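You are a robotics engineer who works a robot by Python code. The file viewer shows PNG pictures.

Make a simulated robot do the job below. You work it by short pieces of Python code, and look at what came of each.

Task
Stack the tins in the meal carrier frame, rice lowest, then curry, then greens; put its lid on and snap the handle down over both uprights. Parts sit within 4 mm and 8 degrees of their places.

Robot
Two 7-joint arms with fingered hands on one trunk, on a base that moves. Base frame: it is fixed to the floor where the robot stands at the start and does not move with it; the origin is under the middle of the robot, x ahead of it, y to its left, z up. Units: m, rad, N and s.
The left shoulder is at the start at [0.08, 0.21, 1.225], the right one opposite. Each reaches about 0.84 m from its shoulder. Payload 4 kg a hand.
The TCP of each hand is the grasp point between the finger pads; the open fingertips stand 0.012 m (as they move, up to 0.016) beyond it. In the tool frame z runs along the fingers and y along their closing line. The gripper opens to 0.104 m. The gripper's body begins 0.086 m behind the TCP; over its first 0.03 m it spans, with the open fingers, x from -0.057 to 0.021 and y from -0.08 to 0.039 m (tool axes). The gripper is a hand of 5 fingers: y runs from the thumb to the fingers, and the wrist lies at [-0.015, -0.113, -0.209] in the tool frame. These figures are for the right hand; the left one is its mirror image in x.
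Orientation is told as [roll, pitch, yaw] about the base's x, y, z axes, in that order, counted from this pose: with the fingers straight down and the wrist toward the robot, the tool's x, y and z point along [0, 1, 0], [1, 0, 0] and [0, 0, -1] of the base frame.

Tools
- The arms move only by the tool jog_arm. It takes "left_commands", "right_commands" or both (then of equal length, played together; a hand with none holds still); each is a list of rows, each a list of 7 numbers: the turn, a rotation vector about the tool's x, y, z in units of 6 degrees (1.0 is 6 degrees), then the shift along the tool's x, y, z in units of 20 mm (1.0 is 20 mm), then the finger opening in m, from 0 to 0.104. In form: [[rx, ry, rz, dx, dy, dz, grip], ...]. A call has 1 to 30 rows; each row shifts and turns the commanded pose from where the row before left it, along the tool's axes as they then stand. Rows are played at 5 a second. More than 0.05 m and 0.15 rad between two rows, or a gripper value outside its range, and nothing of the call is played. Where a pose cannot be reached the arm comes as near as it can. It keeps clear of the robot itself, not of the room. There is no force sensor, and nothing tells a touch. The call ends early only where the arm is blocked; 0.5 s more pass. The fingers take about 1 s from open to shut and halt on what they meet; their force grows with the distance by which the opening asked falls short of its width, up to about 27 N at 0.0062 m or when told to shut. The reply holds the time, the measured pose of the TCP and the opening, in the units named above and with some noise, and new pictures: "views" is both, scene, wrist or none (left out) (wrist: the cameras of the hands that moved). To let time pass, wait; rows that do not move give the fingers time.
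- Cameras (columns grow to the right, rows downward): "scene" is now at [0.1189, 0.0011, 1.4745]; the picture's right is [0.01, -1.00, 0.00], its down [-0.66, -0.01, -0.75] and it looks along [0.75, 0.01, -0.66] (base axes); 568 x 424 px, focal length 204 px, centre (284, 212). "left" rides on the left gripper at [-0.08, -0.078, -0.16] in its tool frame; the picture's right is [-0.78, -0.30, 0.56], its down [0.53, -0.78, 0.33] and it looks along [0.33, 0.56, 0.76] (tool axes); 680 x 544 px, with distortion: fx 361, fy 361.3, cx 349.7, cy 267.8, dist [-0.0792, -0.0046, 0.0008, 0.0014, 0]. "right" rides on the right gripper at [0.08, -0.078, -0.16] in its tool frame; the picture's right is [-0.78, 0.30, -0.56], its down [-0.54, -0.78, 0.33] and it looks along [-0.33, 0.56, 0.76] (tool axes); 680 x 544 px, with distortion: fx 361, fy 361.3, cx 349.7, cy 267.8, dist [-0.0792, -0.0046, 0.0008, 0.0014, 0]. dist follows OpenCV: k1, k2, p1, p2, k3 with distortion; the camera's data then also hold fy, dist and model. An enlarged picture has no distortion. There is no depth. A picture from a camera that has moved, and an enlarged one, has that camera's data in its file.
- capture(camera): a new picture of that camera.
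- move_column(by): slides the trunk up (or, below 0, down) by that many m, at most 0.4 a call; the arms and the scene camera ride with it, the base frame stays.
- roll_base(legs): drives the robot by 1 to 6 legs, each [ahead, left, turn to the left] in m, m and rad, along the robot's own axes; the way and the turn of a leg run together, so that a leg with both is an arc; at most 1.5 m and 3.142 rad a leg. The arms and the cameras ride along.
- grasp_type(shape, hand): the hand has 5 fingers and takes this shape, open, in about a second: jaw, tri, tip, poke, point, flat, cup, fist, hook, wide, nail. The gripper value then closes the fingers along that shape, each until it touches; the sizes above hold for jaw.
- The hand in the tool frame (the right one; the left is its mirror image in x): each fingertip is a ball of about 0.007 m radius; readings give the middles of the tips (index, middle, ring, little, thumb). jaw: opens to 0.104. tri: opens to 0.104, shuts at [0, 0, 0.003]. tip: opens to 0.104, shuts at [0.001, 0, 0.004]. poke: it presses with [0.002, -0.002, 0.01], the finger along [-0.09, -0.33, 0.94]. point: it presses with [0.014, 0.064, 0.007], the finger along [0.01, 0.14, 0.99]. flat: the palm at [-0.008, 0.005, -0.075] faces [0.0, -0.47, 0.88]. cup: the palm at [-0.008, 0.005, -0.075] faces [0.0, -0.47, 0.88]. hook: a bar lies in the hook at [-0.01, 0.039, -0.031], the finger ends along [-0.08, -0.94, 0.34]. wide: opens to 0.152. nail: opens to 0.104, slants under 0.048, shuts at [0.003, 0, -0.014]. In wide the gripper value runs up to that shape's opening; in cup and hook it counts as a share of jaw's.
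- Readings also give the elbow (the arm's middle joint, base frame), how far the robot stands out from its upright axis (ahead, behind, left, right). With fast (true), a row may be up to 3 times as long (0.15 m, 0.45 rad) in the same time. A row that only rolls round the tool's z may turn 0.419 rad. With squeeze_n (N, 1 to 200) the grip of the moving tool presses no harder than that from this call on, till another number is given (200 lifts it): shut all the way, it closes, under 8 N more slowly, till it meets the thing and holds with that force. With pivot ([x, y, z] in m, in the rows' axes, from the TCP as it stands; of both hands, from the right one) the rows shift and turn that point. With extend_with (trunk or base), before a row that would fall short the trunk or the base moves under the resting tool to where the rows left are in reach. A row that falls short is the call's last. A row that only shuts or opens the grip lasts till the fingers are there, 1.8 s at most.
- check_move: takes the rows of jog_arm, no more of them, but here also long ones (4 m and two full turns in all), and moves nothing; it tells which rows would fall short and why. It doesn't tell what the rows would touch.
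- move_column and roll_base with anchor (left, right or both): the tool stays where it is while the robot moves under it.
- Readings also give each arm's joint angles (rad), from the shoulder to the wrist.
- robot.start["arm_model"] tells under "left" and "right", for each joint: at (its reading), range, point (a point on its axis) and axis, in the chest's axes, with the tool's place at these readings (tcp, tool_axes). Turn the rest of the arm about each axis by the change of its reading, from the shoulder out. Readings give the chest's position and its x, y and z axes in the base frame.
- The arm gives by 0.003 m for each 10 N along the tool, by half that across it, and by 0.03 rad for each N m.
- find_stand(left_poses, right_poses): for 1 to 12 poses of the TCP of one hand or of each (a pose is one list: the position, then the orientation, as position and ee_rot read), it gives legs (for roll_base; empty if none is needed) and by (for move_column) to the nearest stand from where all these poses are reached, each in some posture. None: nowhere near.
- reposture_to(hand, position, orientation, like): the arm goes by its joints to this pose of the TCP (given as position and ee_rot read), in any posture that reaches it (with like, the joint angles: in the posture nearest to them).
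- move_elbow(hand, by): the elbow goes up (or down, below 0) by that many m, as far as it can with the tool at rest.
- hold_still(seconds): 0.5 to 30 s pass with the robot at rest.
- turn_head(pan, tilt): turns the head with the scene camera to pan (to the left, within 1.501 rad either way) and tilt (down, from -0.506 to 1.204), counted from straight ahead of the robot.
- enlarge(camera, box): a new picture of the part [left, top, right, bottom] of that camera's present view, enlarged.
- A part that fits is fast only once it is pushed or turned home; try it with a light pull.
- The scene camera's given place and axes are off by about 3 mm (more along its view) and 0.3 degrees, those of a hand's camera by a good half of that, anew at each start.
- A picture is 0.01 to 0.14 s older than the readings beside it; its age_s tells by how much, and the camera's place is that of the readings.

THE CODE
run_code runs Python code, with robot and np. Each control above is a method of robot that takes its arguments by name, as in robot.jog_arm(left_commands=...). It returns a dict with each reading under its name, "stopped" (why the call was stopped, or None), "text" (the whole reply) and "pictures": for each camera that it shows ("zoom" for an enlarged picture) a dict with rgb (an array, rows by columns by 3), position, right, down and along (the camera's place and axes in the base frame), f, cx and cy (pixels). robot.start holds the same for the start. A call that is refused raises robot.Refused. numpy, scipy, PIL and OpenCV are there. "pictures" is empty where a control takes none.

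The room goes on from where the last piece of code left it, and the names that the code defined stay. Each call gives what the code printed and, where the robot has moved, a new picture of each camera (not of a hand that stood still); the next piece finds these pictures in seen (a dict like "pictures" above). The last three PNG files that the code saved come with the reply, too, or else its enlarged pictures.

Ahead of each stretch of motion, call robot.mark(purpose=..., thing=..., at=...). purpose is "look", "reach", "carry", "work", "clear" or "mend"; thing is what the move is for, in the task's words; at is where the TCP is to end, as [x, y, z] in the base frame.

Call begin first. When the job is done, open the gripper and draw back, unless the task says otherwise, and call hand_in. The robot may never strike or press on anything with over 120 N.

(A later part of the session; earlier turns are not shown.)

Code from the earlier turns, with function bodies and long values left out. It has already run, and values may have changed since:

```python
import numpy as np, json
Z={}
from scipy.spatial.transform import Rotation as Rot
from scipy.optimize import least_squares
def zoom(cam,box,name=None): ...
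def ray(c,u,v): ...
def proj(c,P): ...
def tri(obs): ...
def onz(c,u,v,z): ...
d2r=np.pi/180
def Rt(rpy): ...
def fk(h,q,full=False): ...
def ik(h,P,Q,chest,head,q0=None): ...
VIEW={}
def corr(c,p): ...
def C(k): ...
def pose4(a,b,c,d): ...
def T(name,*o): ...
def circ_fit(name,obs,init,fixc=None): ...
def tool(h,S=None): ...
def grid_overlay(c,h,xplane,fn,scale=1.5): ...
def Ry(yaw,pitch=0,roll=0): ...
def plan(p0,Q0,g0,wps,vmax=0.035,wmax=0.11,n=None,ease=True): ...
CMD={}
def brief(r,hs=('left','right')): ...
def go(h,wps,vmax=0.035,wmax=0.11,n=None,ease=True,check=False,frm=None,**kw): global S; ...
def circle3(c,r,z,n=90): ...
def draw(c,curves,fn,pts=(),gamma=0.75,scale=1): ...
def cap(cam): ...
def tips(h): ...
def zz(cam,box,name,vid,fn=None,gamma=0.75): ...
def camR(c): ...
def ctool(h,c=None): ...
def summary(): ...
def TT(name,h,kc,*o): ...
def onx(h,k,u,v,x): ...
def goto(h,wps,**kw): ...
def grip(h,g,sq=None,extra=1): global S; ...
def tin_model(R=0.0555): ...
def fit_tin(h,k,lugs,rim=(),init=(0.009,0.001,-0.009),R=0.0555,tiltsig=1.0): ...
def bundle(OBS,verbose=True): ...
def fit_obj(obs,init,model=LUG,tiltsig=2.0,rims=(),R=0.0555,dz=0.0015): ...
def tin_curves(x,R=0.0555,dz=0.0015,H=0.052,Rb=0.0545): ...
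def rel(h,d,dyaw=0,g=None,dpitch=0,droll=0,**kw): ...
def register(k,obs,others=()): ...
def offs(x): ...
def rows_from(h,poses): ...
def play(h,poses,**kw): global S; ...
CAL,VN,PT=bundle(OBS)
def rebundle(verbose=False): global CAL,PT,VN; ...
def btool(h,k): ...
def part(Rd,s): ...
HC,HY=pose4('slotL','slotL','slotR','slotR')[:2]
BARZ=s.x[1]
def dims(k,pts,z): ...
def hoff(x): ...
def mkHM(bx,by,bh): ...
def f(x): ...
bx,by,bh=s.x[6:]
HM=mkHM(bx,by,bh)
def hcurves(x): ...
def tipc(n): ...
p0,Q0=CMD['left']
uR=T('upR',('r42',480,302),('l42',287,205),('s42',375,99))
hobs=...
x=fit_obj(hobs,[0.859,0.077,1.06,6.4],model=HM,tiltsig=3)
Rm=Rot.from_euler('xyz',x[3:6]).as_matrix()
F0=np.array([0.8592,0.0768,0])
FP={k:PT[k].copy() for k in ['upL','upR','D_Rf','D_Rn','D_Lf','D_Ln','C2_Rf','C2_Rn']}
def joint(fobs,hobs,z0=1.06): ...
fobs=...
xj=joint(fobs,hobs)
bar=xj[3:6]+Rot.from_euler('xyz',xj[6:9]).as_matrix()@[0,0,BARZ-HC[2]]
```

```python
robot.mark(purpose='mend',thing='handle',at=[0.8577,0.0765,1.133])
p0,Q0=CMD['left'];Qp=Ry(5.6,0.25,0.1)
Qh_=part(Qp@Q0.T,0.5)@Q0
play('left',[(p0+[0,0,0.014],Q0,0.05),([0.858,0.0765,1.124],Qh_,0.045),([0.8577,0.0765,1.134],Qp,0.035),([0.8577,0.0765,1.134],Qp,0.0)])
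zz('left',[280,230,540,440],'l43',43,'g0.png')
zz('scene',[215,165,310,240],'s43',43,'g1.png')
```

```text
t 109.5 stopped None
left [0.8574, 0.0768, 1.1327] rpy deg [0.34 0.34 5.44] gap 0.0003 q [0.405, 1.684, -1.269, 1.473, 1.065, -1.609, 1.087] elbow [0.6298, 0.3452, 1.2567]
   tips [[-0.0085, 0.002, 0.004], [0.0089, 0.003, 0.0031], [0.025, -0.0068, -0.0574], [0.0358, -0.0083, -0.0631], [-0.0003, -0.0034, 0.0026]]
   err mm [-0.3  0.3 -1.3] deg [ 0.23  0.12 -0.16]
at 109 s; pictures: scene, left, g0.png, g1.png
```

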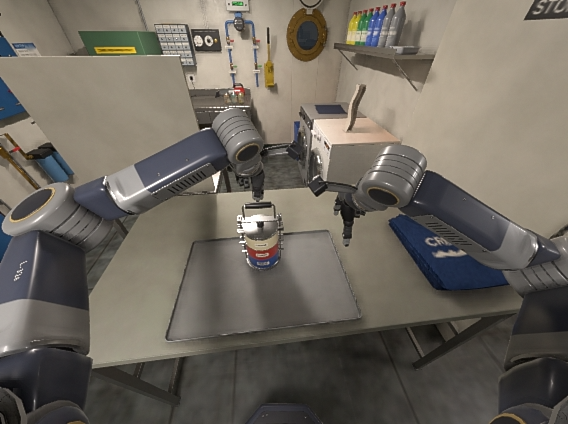

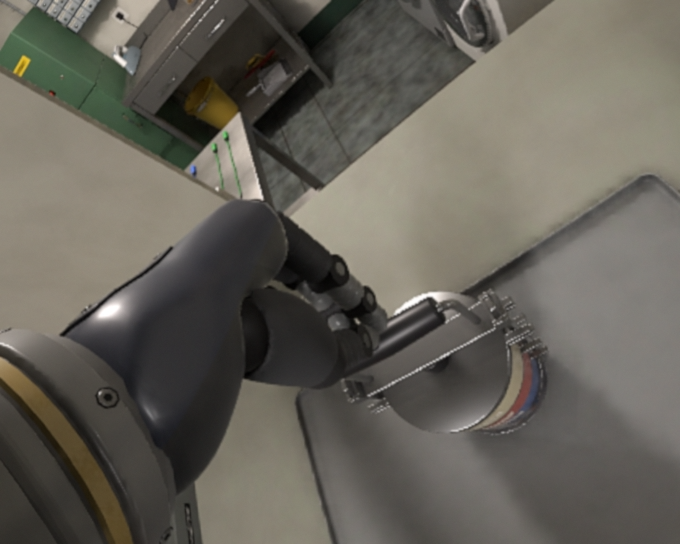

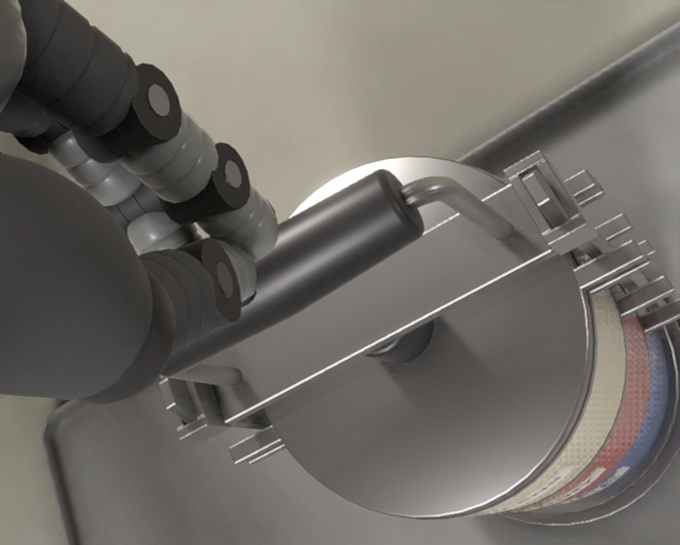

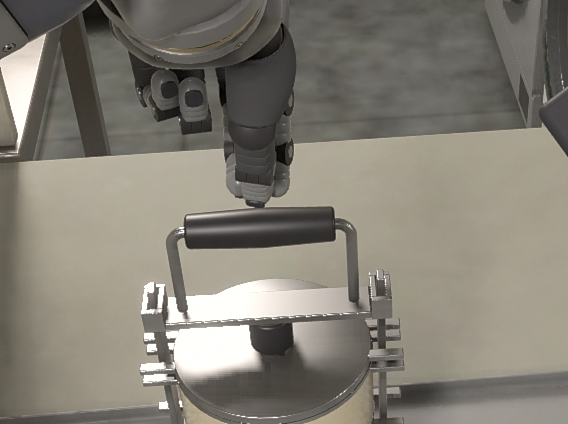

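```python
robot.mark(purpose='work',thing='handle',at=[0.8577,0.0765,1.121])
p0,Q0=CMD['left']
play('left',[([0.8578,0.0763,z],Q0,0.0) for z in (1.129,1.125,1.121,1.117,1.113,1.113)])
zz('left',[420,240,540,360],'l44',44,'g0.png')
zz('scene',[215,165,310,240],'s44',44,'g1.png')
zz('right',[30,30,200,170],'r44',44,'g2.png')
```

```text
t 111.2 stopped None
left [0.858, 0.0753, 1.1216] rpy deg [-0.46 -0.74  5.5 ] gap 0.0003 q [0.419, 1.669, -1.293, 1.492, 1.045, -1.569, 1.112] elbow [0.6289, 0.3479, 1.249]
   tips [[-0.0074, -0.0024, 0.002], [0.009, 0.0026, 0.0019], [0.0258, -0.0045, -0.0659], [0.0368, -0.0053, -0.0697], [0.0001, 0.003, -0.0002]]
   err mm [ 0.2 -1.   8.6] deg [-0.46 -1.04 -0.1 ]
at 111 s; pictures: scene, left, g0.png, g1.png, g2.png
```

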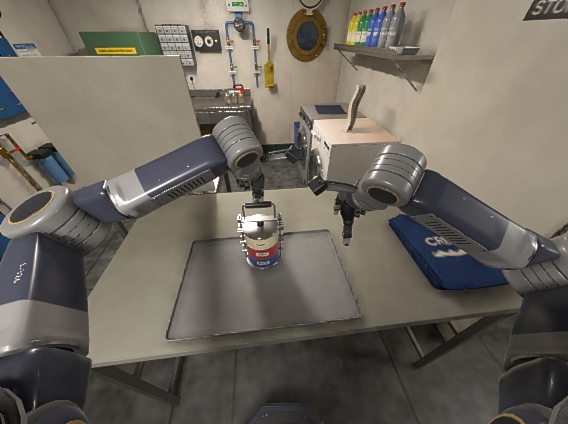

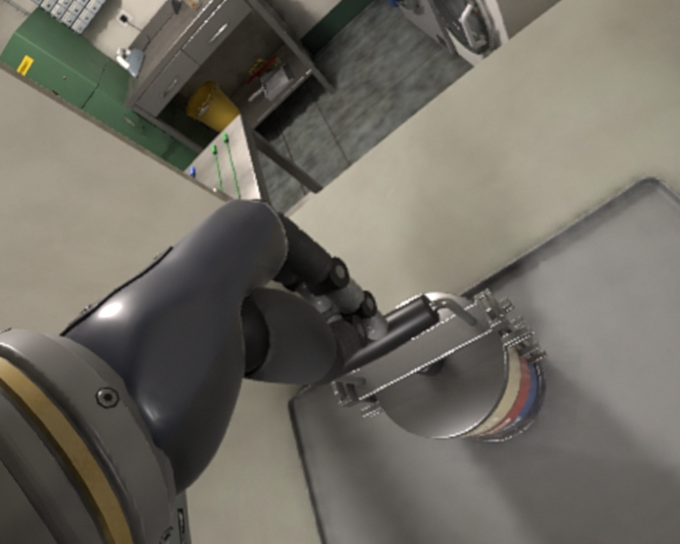

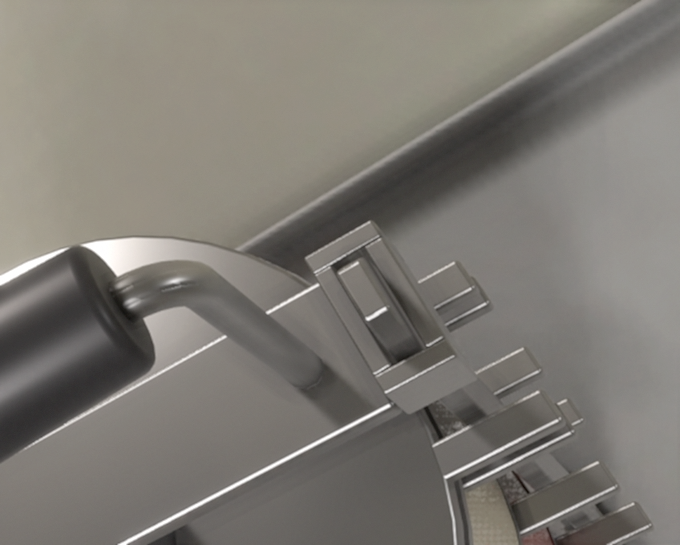

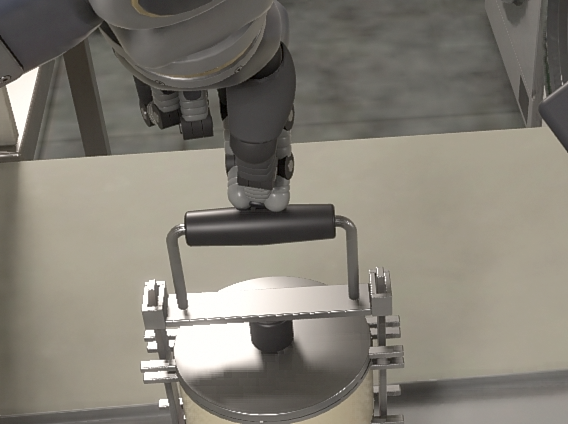

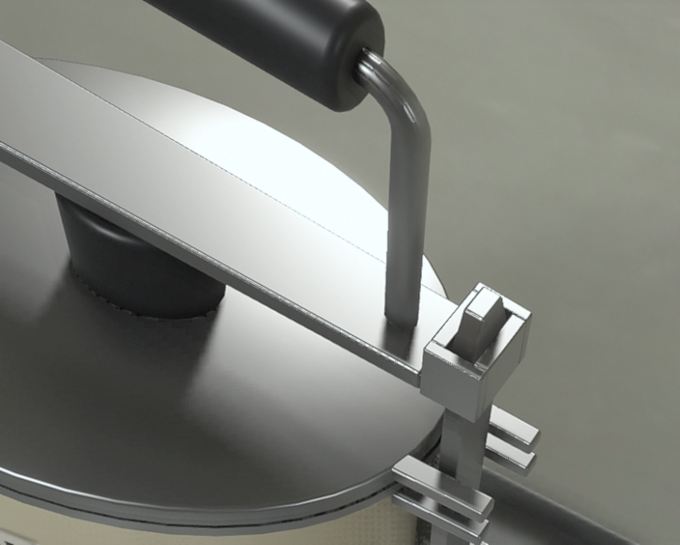

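```python
play('left',[([0.8578,0.0766,z],Q0,0.0) for z in (1.1105,1.108,1.105,1.105)])
zz('left',[420,240,540,360],'l45',45,'g0.png')
zz('scene',[215,165,310,240],'s45',45,'g1.png')
zz('right',[30,30,200,170],'r45',45,'g2.png')
```

```text
t 112.5 stopped None
left [0.86, 0.0745, 1.1217] rpy deg [-0.63 -1.32  5.44] gap 0.0003 q [0.419, 1.66, -1.295, 1.492, 1.031, -1.56, 1.114] elbow [0.6281, 0.3473, 1.2448]
   tips [[-0.0071, -0.002, 0.0014], [0.009, 0.0026, 0.0019], [0.0248, -0.0039, -0.0651], [0.0368, -0.0053, -0.0697], [0.0004, 0.0025, 0.0004]]
   err mm [ 2.2 -2.1 16.7] deg [-0.58 -1.63 -0.16]
at 112 s; pictures: scene, g0.png, g1.png, g2.png
```

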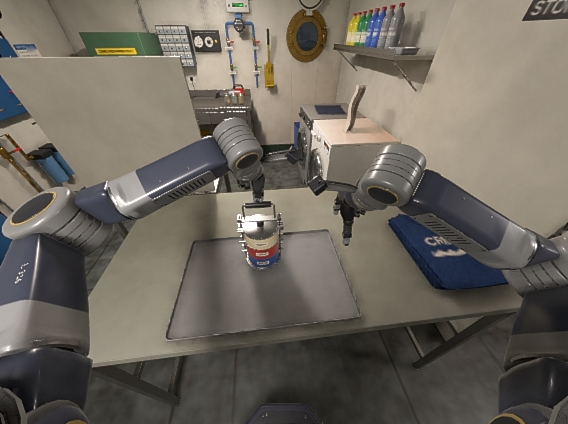

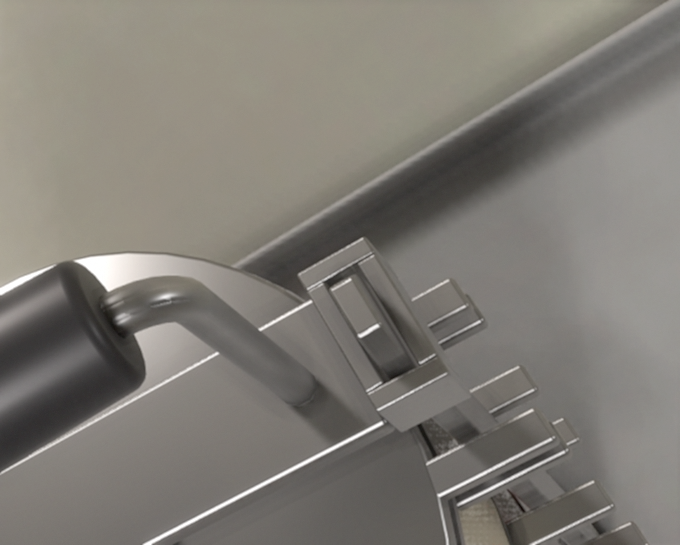

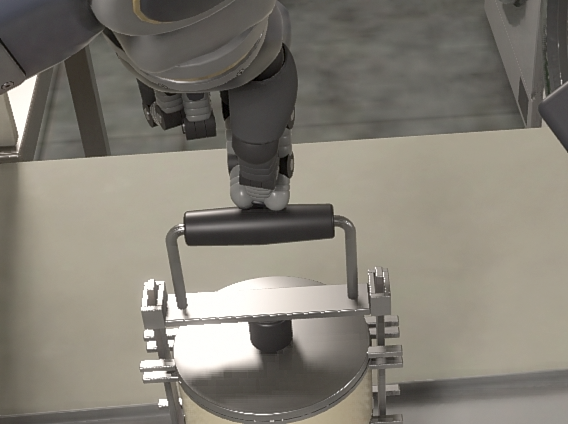

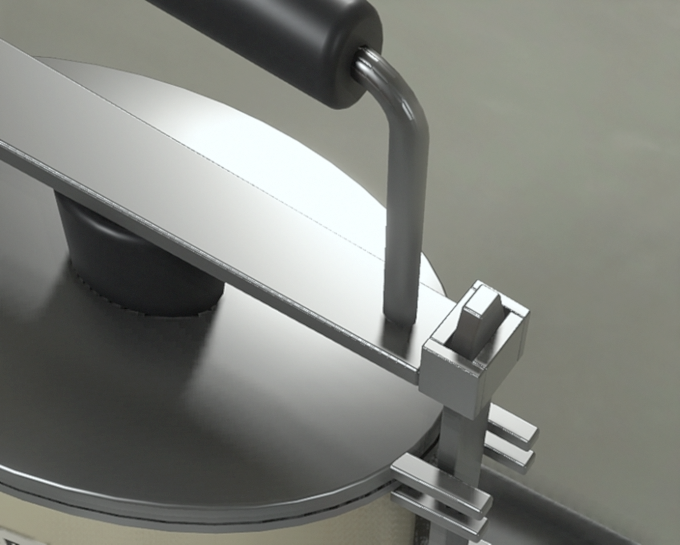

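```python
robot.mark(purpose='work',thing='handle',at=[0.8577,0.0765,1.1135])
play('left',[([0.8578,0.0766,1.113],Q0,0.0),([0.8578,0.0766,1.122],Q0,0.0),([0.8578,0.0766,1.130],Q0,0.0),([0.8578,0.0766,1.130],Q0,0.04)])
play('left',[([0.858,0.0766,1.123],Q0,0.04),([0.858,0.0766,1.115],Q0,0.04),([0.858,0.0766,1.110],Q0,0.04),([0.858,0.0766,1.110],Q0,0.0),([0.858,0.0766,1.110],Q0,0.0)],squeeze_n=15)
zz('right',[30,30,200,170],'r46',46,'g0.png')
play('left',[([0.858,0.0766,1.112],Q0,0.0),([0.858,0.0766,1.1145],Q0,0.0),([0.858,0.0766,1.1145],Q0,0.0)])
zz('scene',[215,195,310,275],'s47',47,'g1.png')
zz('right',[30,30,200,170],'r47',47,'g2.png')
print(ctool('left')[0])
```

```text
t 114.4 stopped None
left [0.8581, 0.0765, 1.1297] rpy deg [-0.11  0.17  5.44] gap 0.0404 q [0.412, 1.679, -1.272, 1.482, 1.063, -1.599, 1.093] elbow [0.6307, 0.347, 1.2491]
   tips [[-0.008, 0.0274, 0.0042], [0.009, 0.0273, 0.0038], [0.0258, -0.0075, -0.0549], [0.0368, -0.0074, -0.0617], [-0.0001, -0.0279, 0.0037]]
   err mm [ 0.3 -0.1 -0.3] deg [-0.21 -0.1  -0.16]
t 117.4 stopped None
left [0.8599, 0.0766, 1.11] rpy deg [-0.11  0.11  5.44] gap 0.0145 q [0.417, 1.653, -1.312, 1.497, 1.04, -1.564, 1.117] elbow [0.6283, 0.3488, 1.2453]
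   tips [[-0.0081, 0.0126, 0.0039], [0.0092, 0.0133, 0.0044], [0.0253, -0.0073, -0.0619], [0.0361, -0.0069, -0.0683], [0.0, -0.0161, 0.0024]]
   err mm [1.9 0.  0. ] deg [-0.2  -0.16 -0.16]
t 118.5 stopped None
left [0.8599, 0.0761, 1.1171] rpy deg [-0.17 -0.11  5.44] gap 0.013 q [0.415, 1.662, -1.302, 1.492, 1.045, -1.571, 1.112] elbow [0.6292, 0.3464, 1.2472]
   tips [[-0.0079, 0.0091, 0.0028], [0.0094, 0.0108, 0.0036], [0.0248, -0.0053, -0.0653], [0.0379, -0.0057, -0.07], [-0.0002, -0.0099, 0.0012]]
   err mm [ 1.9 -0.5  2.6] deg [-0.24 -0.39 -0.16]
[0.8602 0.0765 1.1169]
at 119 s; pictures: scene, left, g0.png, g1.png, g2.png
```

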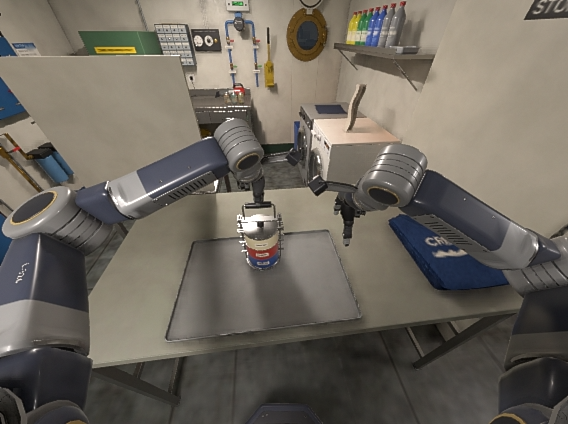

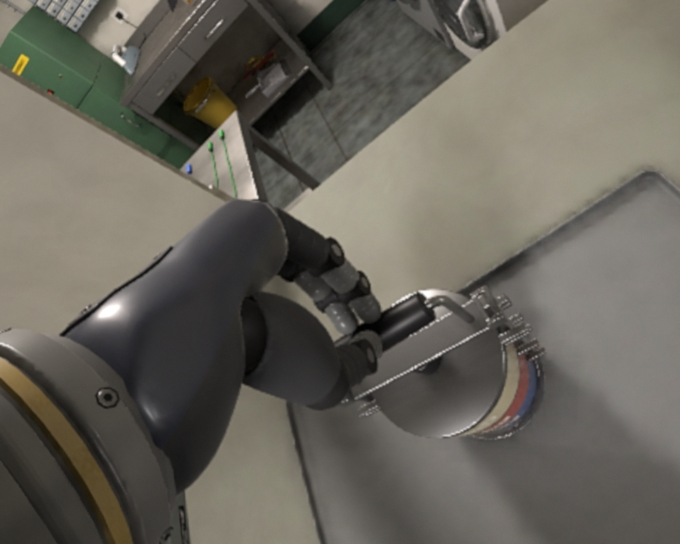

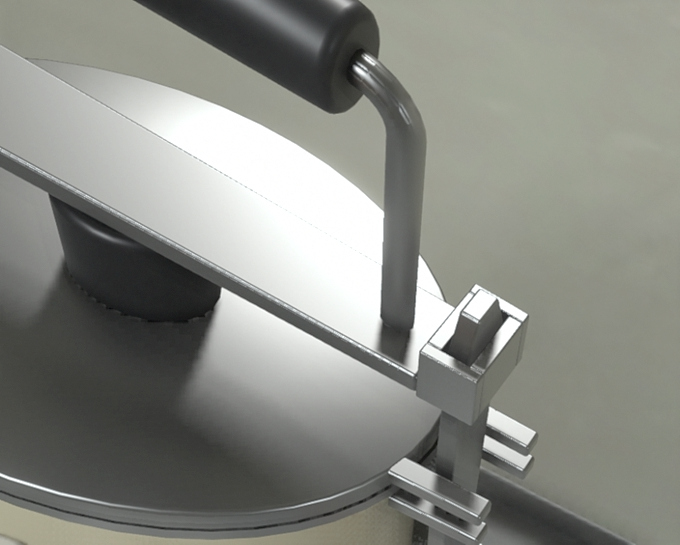

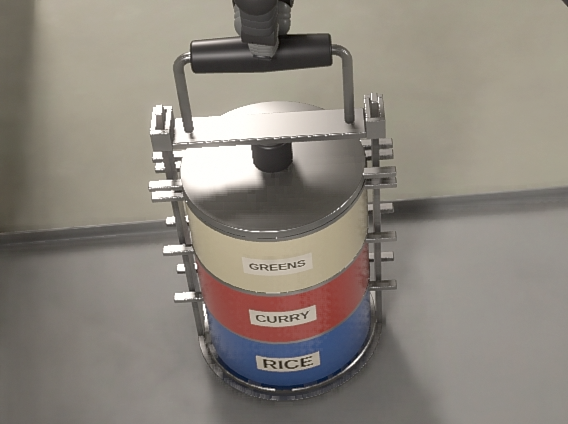

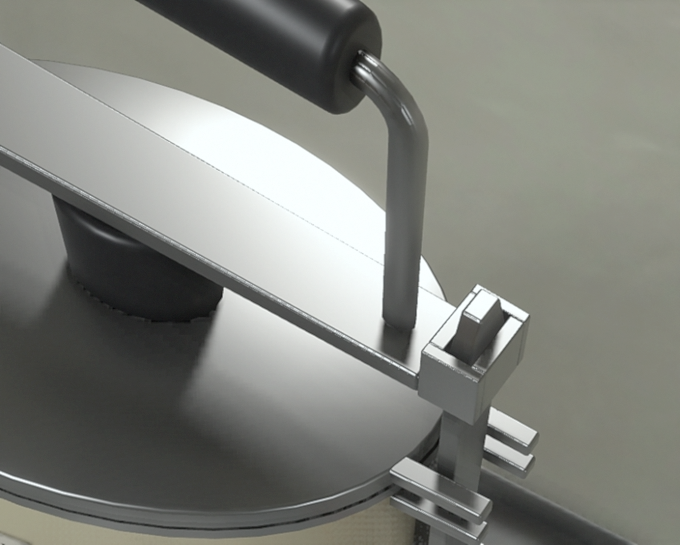

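```python
robot.mark(purpose='clear',thing='handle',at=[0.735,0.32,1.17])
p0,Q0=CMD['left']
play('left',[(p0+[0,0,0.002],Q0,0.045),(p0+[0,0,0.004],Q0,0.045)])
p0,Q0=CMD['left']
wps=[(p0+[0,0.002,0.035],Q0,0.06),(p0+[-0.025,0.055,0.055],Ry(7),0.08),([0.745,0.30,1.17],Ry(10),0.104)]
ps=go('left',wps,check=True)
go('left',wps)
zz('scene',[215,185,310,275],'s48',48,'g0.png')
zz('right',[0,20,200,280],'r48',48,'g1.png')
zz('left',[530,40,680,280],'l48',48,'g2.png')
```

```text
t 119.4 stopped None
left [0.8579, 0.0756, 1.1191] rpy deg [0.   0.23 5.33] gap 0.0293 q [0.417, 1.663, -1.299, 1.496, 1.052, -1.578, 1.11] elbow [0.6292, 0.3464, 1.2472]
   tips [[-0.0083, 0.0209, 0.0024], [0.0079, 0.023, 0.0038], [0.0255, -0.006, -0.0623], [0.0367, -0.0057, -0.0688], [0.0002, -0.0203, 0.0021]]
   err mm [-0.1 -1.   0.6] deg [-0.1  -0.03 -0.27]
11 rows every row is in reach
left fingertips at the last pose, as now bent (base frame): [[0.768, 0.297, 1.165], [0.768, 0.313, 1.164], [0.735, 0.324, 1.23], [0.732, 0.336, 1.236], [0.723, 0.297, 1.166]]
t 122.9 stopped None
left [0.745, 0.3017, 1.1667] rpy deg [ 0.   -0.29  9.8 ] gap 0.1028 q [1.178, 1.587, -0.962, 1.899, 1.279, -1.707, 0.777] elbow [0.4608, 0.4938, 1.2199]
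   tips [[-0.0093, 0.0573, 0.0028], [0.0093, 0.0588, 0.0043], [0.025, -0.0072, -0.0551], [0.0371, -0.0078, -0.0625], [-0.0004, -0.0589, 0.0016]]
   err mm [ 0.   1.7 -3.3] deg [ 0.05 -0.28 -0.2 ]
at 123 s; pictures: scene, left, g0.png, g1.png, g2.png
```

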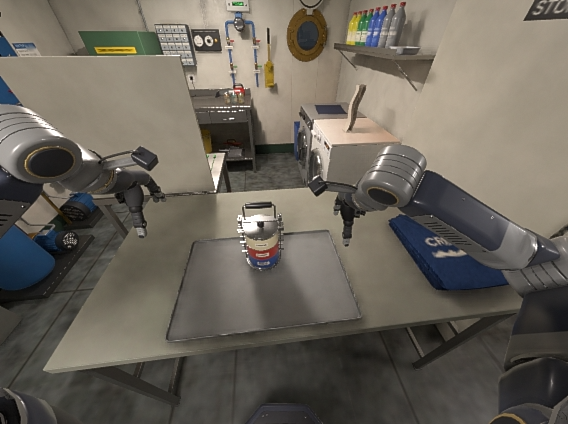

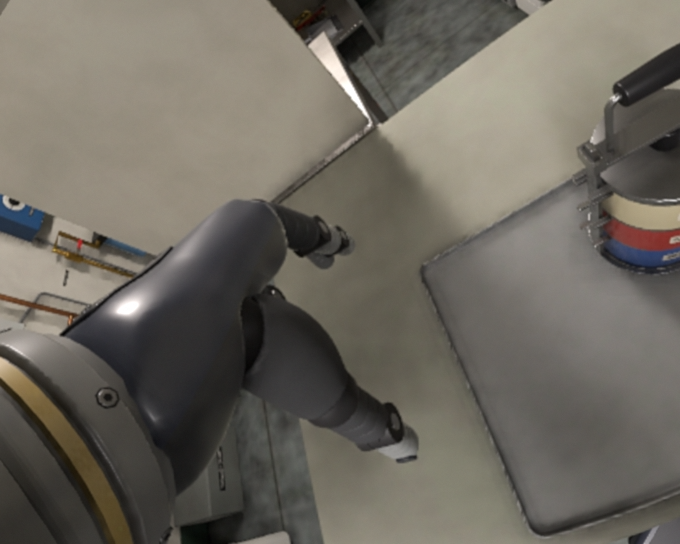

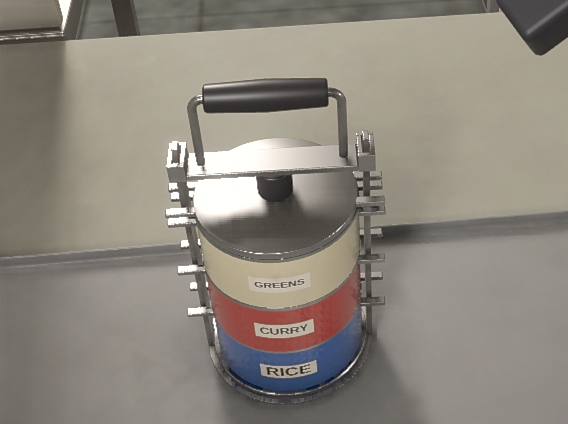

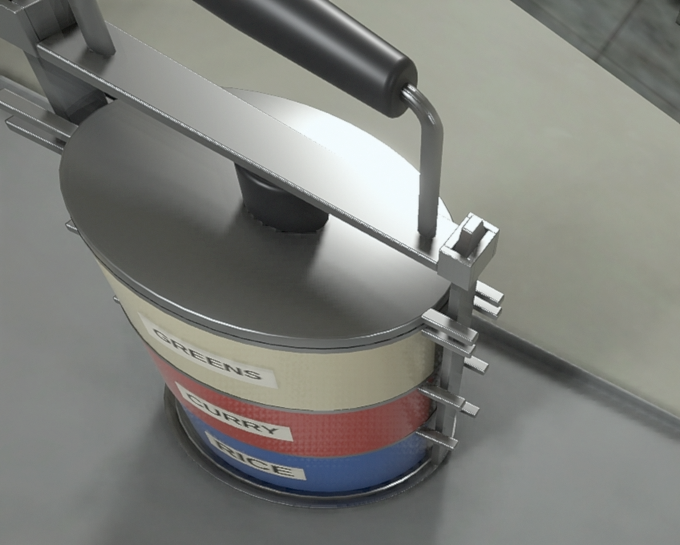

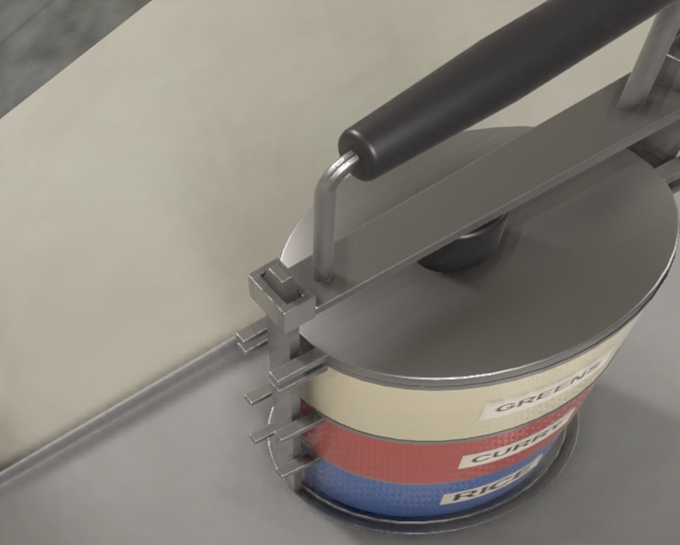

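```python
zz('left',[560,125,635,195],'l48b',48,'g0.png')
zz('scene',[230,195,295,240],'s48b',48,'g1.png')
zz('right',[100,70,180,150],'r48b',48,'g2.png')
```

```text
at 123 s; pictures: g0.png, g1.png, g2.png
```

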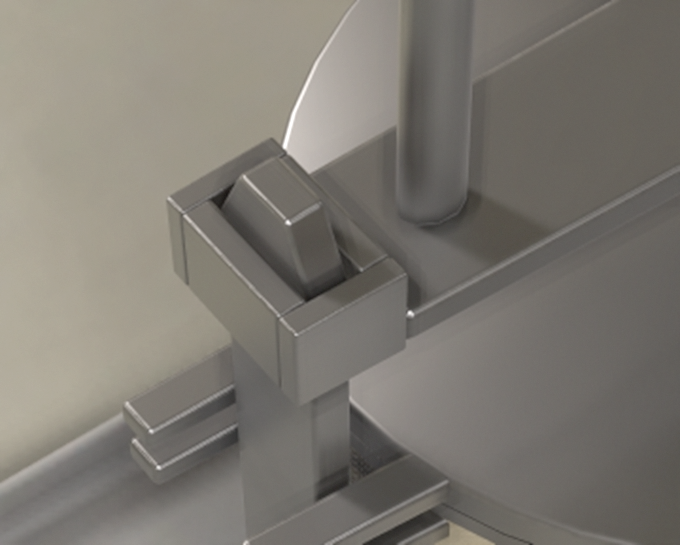

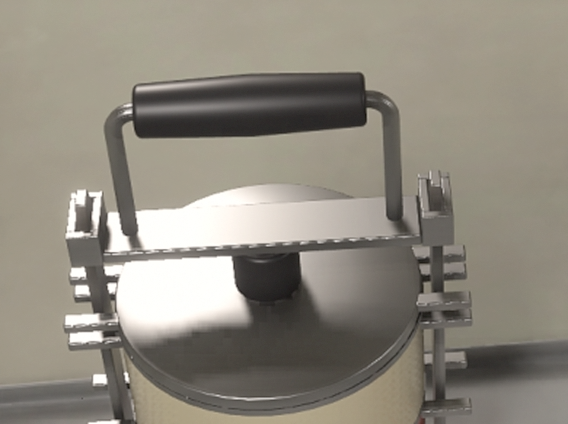

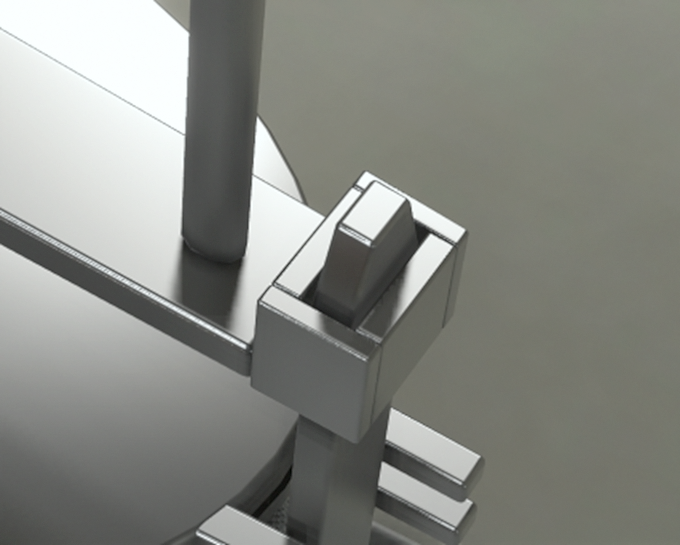

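```python
zz('scene',[155,190,375,350],'s48c',48,'g0.png')
for sx,tag in ((1,'L'),):
    for k in list(HM):
        if k[0] in 'tb' and len(k)==3: HM['L'+k]=HM[k]*[1,-1,1]
fobs=[('upL','l48b',282,190),('upR','r48b',374,211),('D_Rf','r48b',474,472),('D_Lf','l48b',137,416),('D_Ln','s48b',65,321),('D_Rn','s48b',471,296),('D_Rf','s48b',465,249)]
hobs=[('tfi','r48b',365,171),('tfo','r48b',468,232),('tno','r48b',368,360),('tni','r48b',258,299),('bni','r48b',251,386),('bno','r48b',358,444),
('Ltfo','l48b',167,197),('Ltfi','l48b',274,138),('Ltni','l48b',406,273),('Ltno','l48b',296,335),('Lbno','l48b',300,405),('Lbni','l48b',406,347)]
xj=joint(fobs,hobs)
for n,pts,z in (('lid',[(165,213),(384,203)],1.0218),('greens',[(166,222),(384,211)],1.0135),('curry',[(178,270),(384,257)],0.9658),('rice',[(188,311),(384,299)],0.9166)):
    a,b=[onz(C('s48'),u,v,z) for u,v in pts];m=(a+b)/2;ax_=(a-b)/np.linalg.norm(a-b);c_=m+0.012*np.array([ax_[1],-ax_[0],0])
    print(n,((c_[:2]-F0[:2]-xj[:2])*1000).round(1),'yaw',round(np.degrees(np.arctan2(ax_[1],ax_[0]))-90,1))
```

```text
frame shift mm [-2.9  0.6] yaw -1.23 handle [0.8565 0.0774 1.0587] [-0.24  0.5   5.07] rel frame mm [ 0.2 -0. ] gap over knob 1.7
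 res [ 1.1 -1.5  1.4  1.1 -0.7  0.2 -3.   2.2 -0.1  0.4 -0.1 -0.2  0.3  0.3  0.   1.7 -0.6  1.6  0.   1.8  0.3  1.3  0.5 -3.6 -1.4 -4.3  3.6  2.7  0.5
  1.5 -0.2  1.1 -0.9 -0.1 -0.9 -3.  -0.2 -2.5]
lid [-4.  -0.1] yaw 4.3
greens [-3.7  0.2] yaw 4.6
curry [-2.9 -0.2] yaw 5.4
rice [ 0.2 -0.2] yaw 5.1
at 123 s; pictures: g0.png
```

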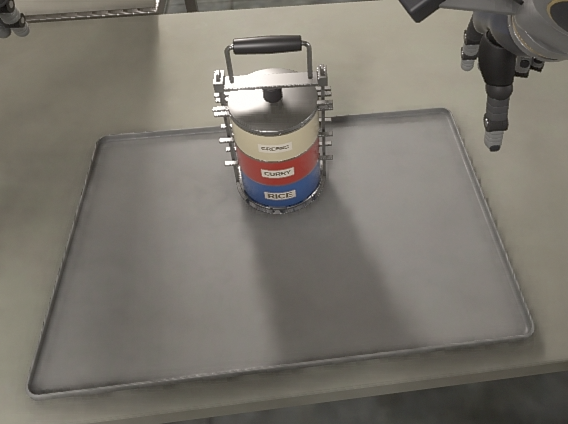

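Request:
hand_in()

```text
Handed in.
```

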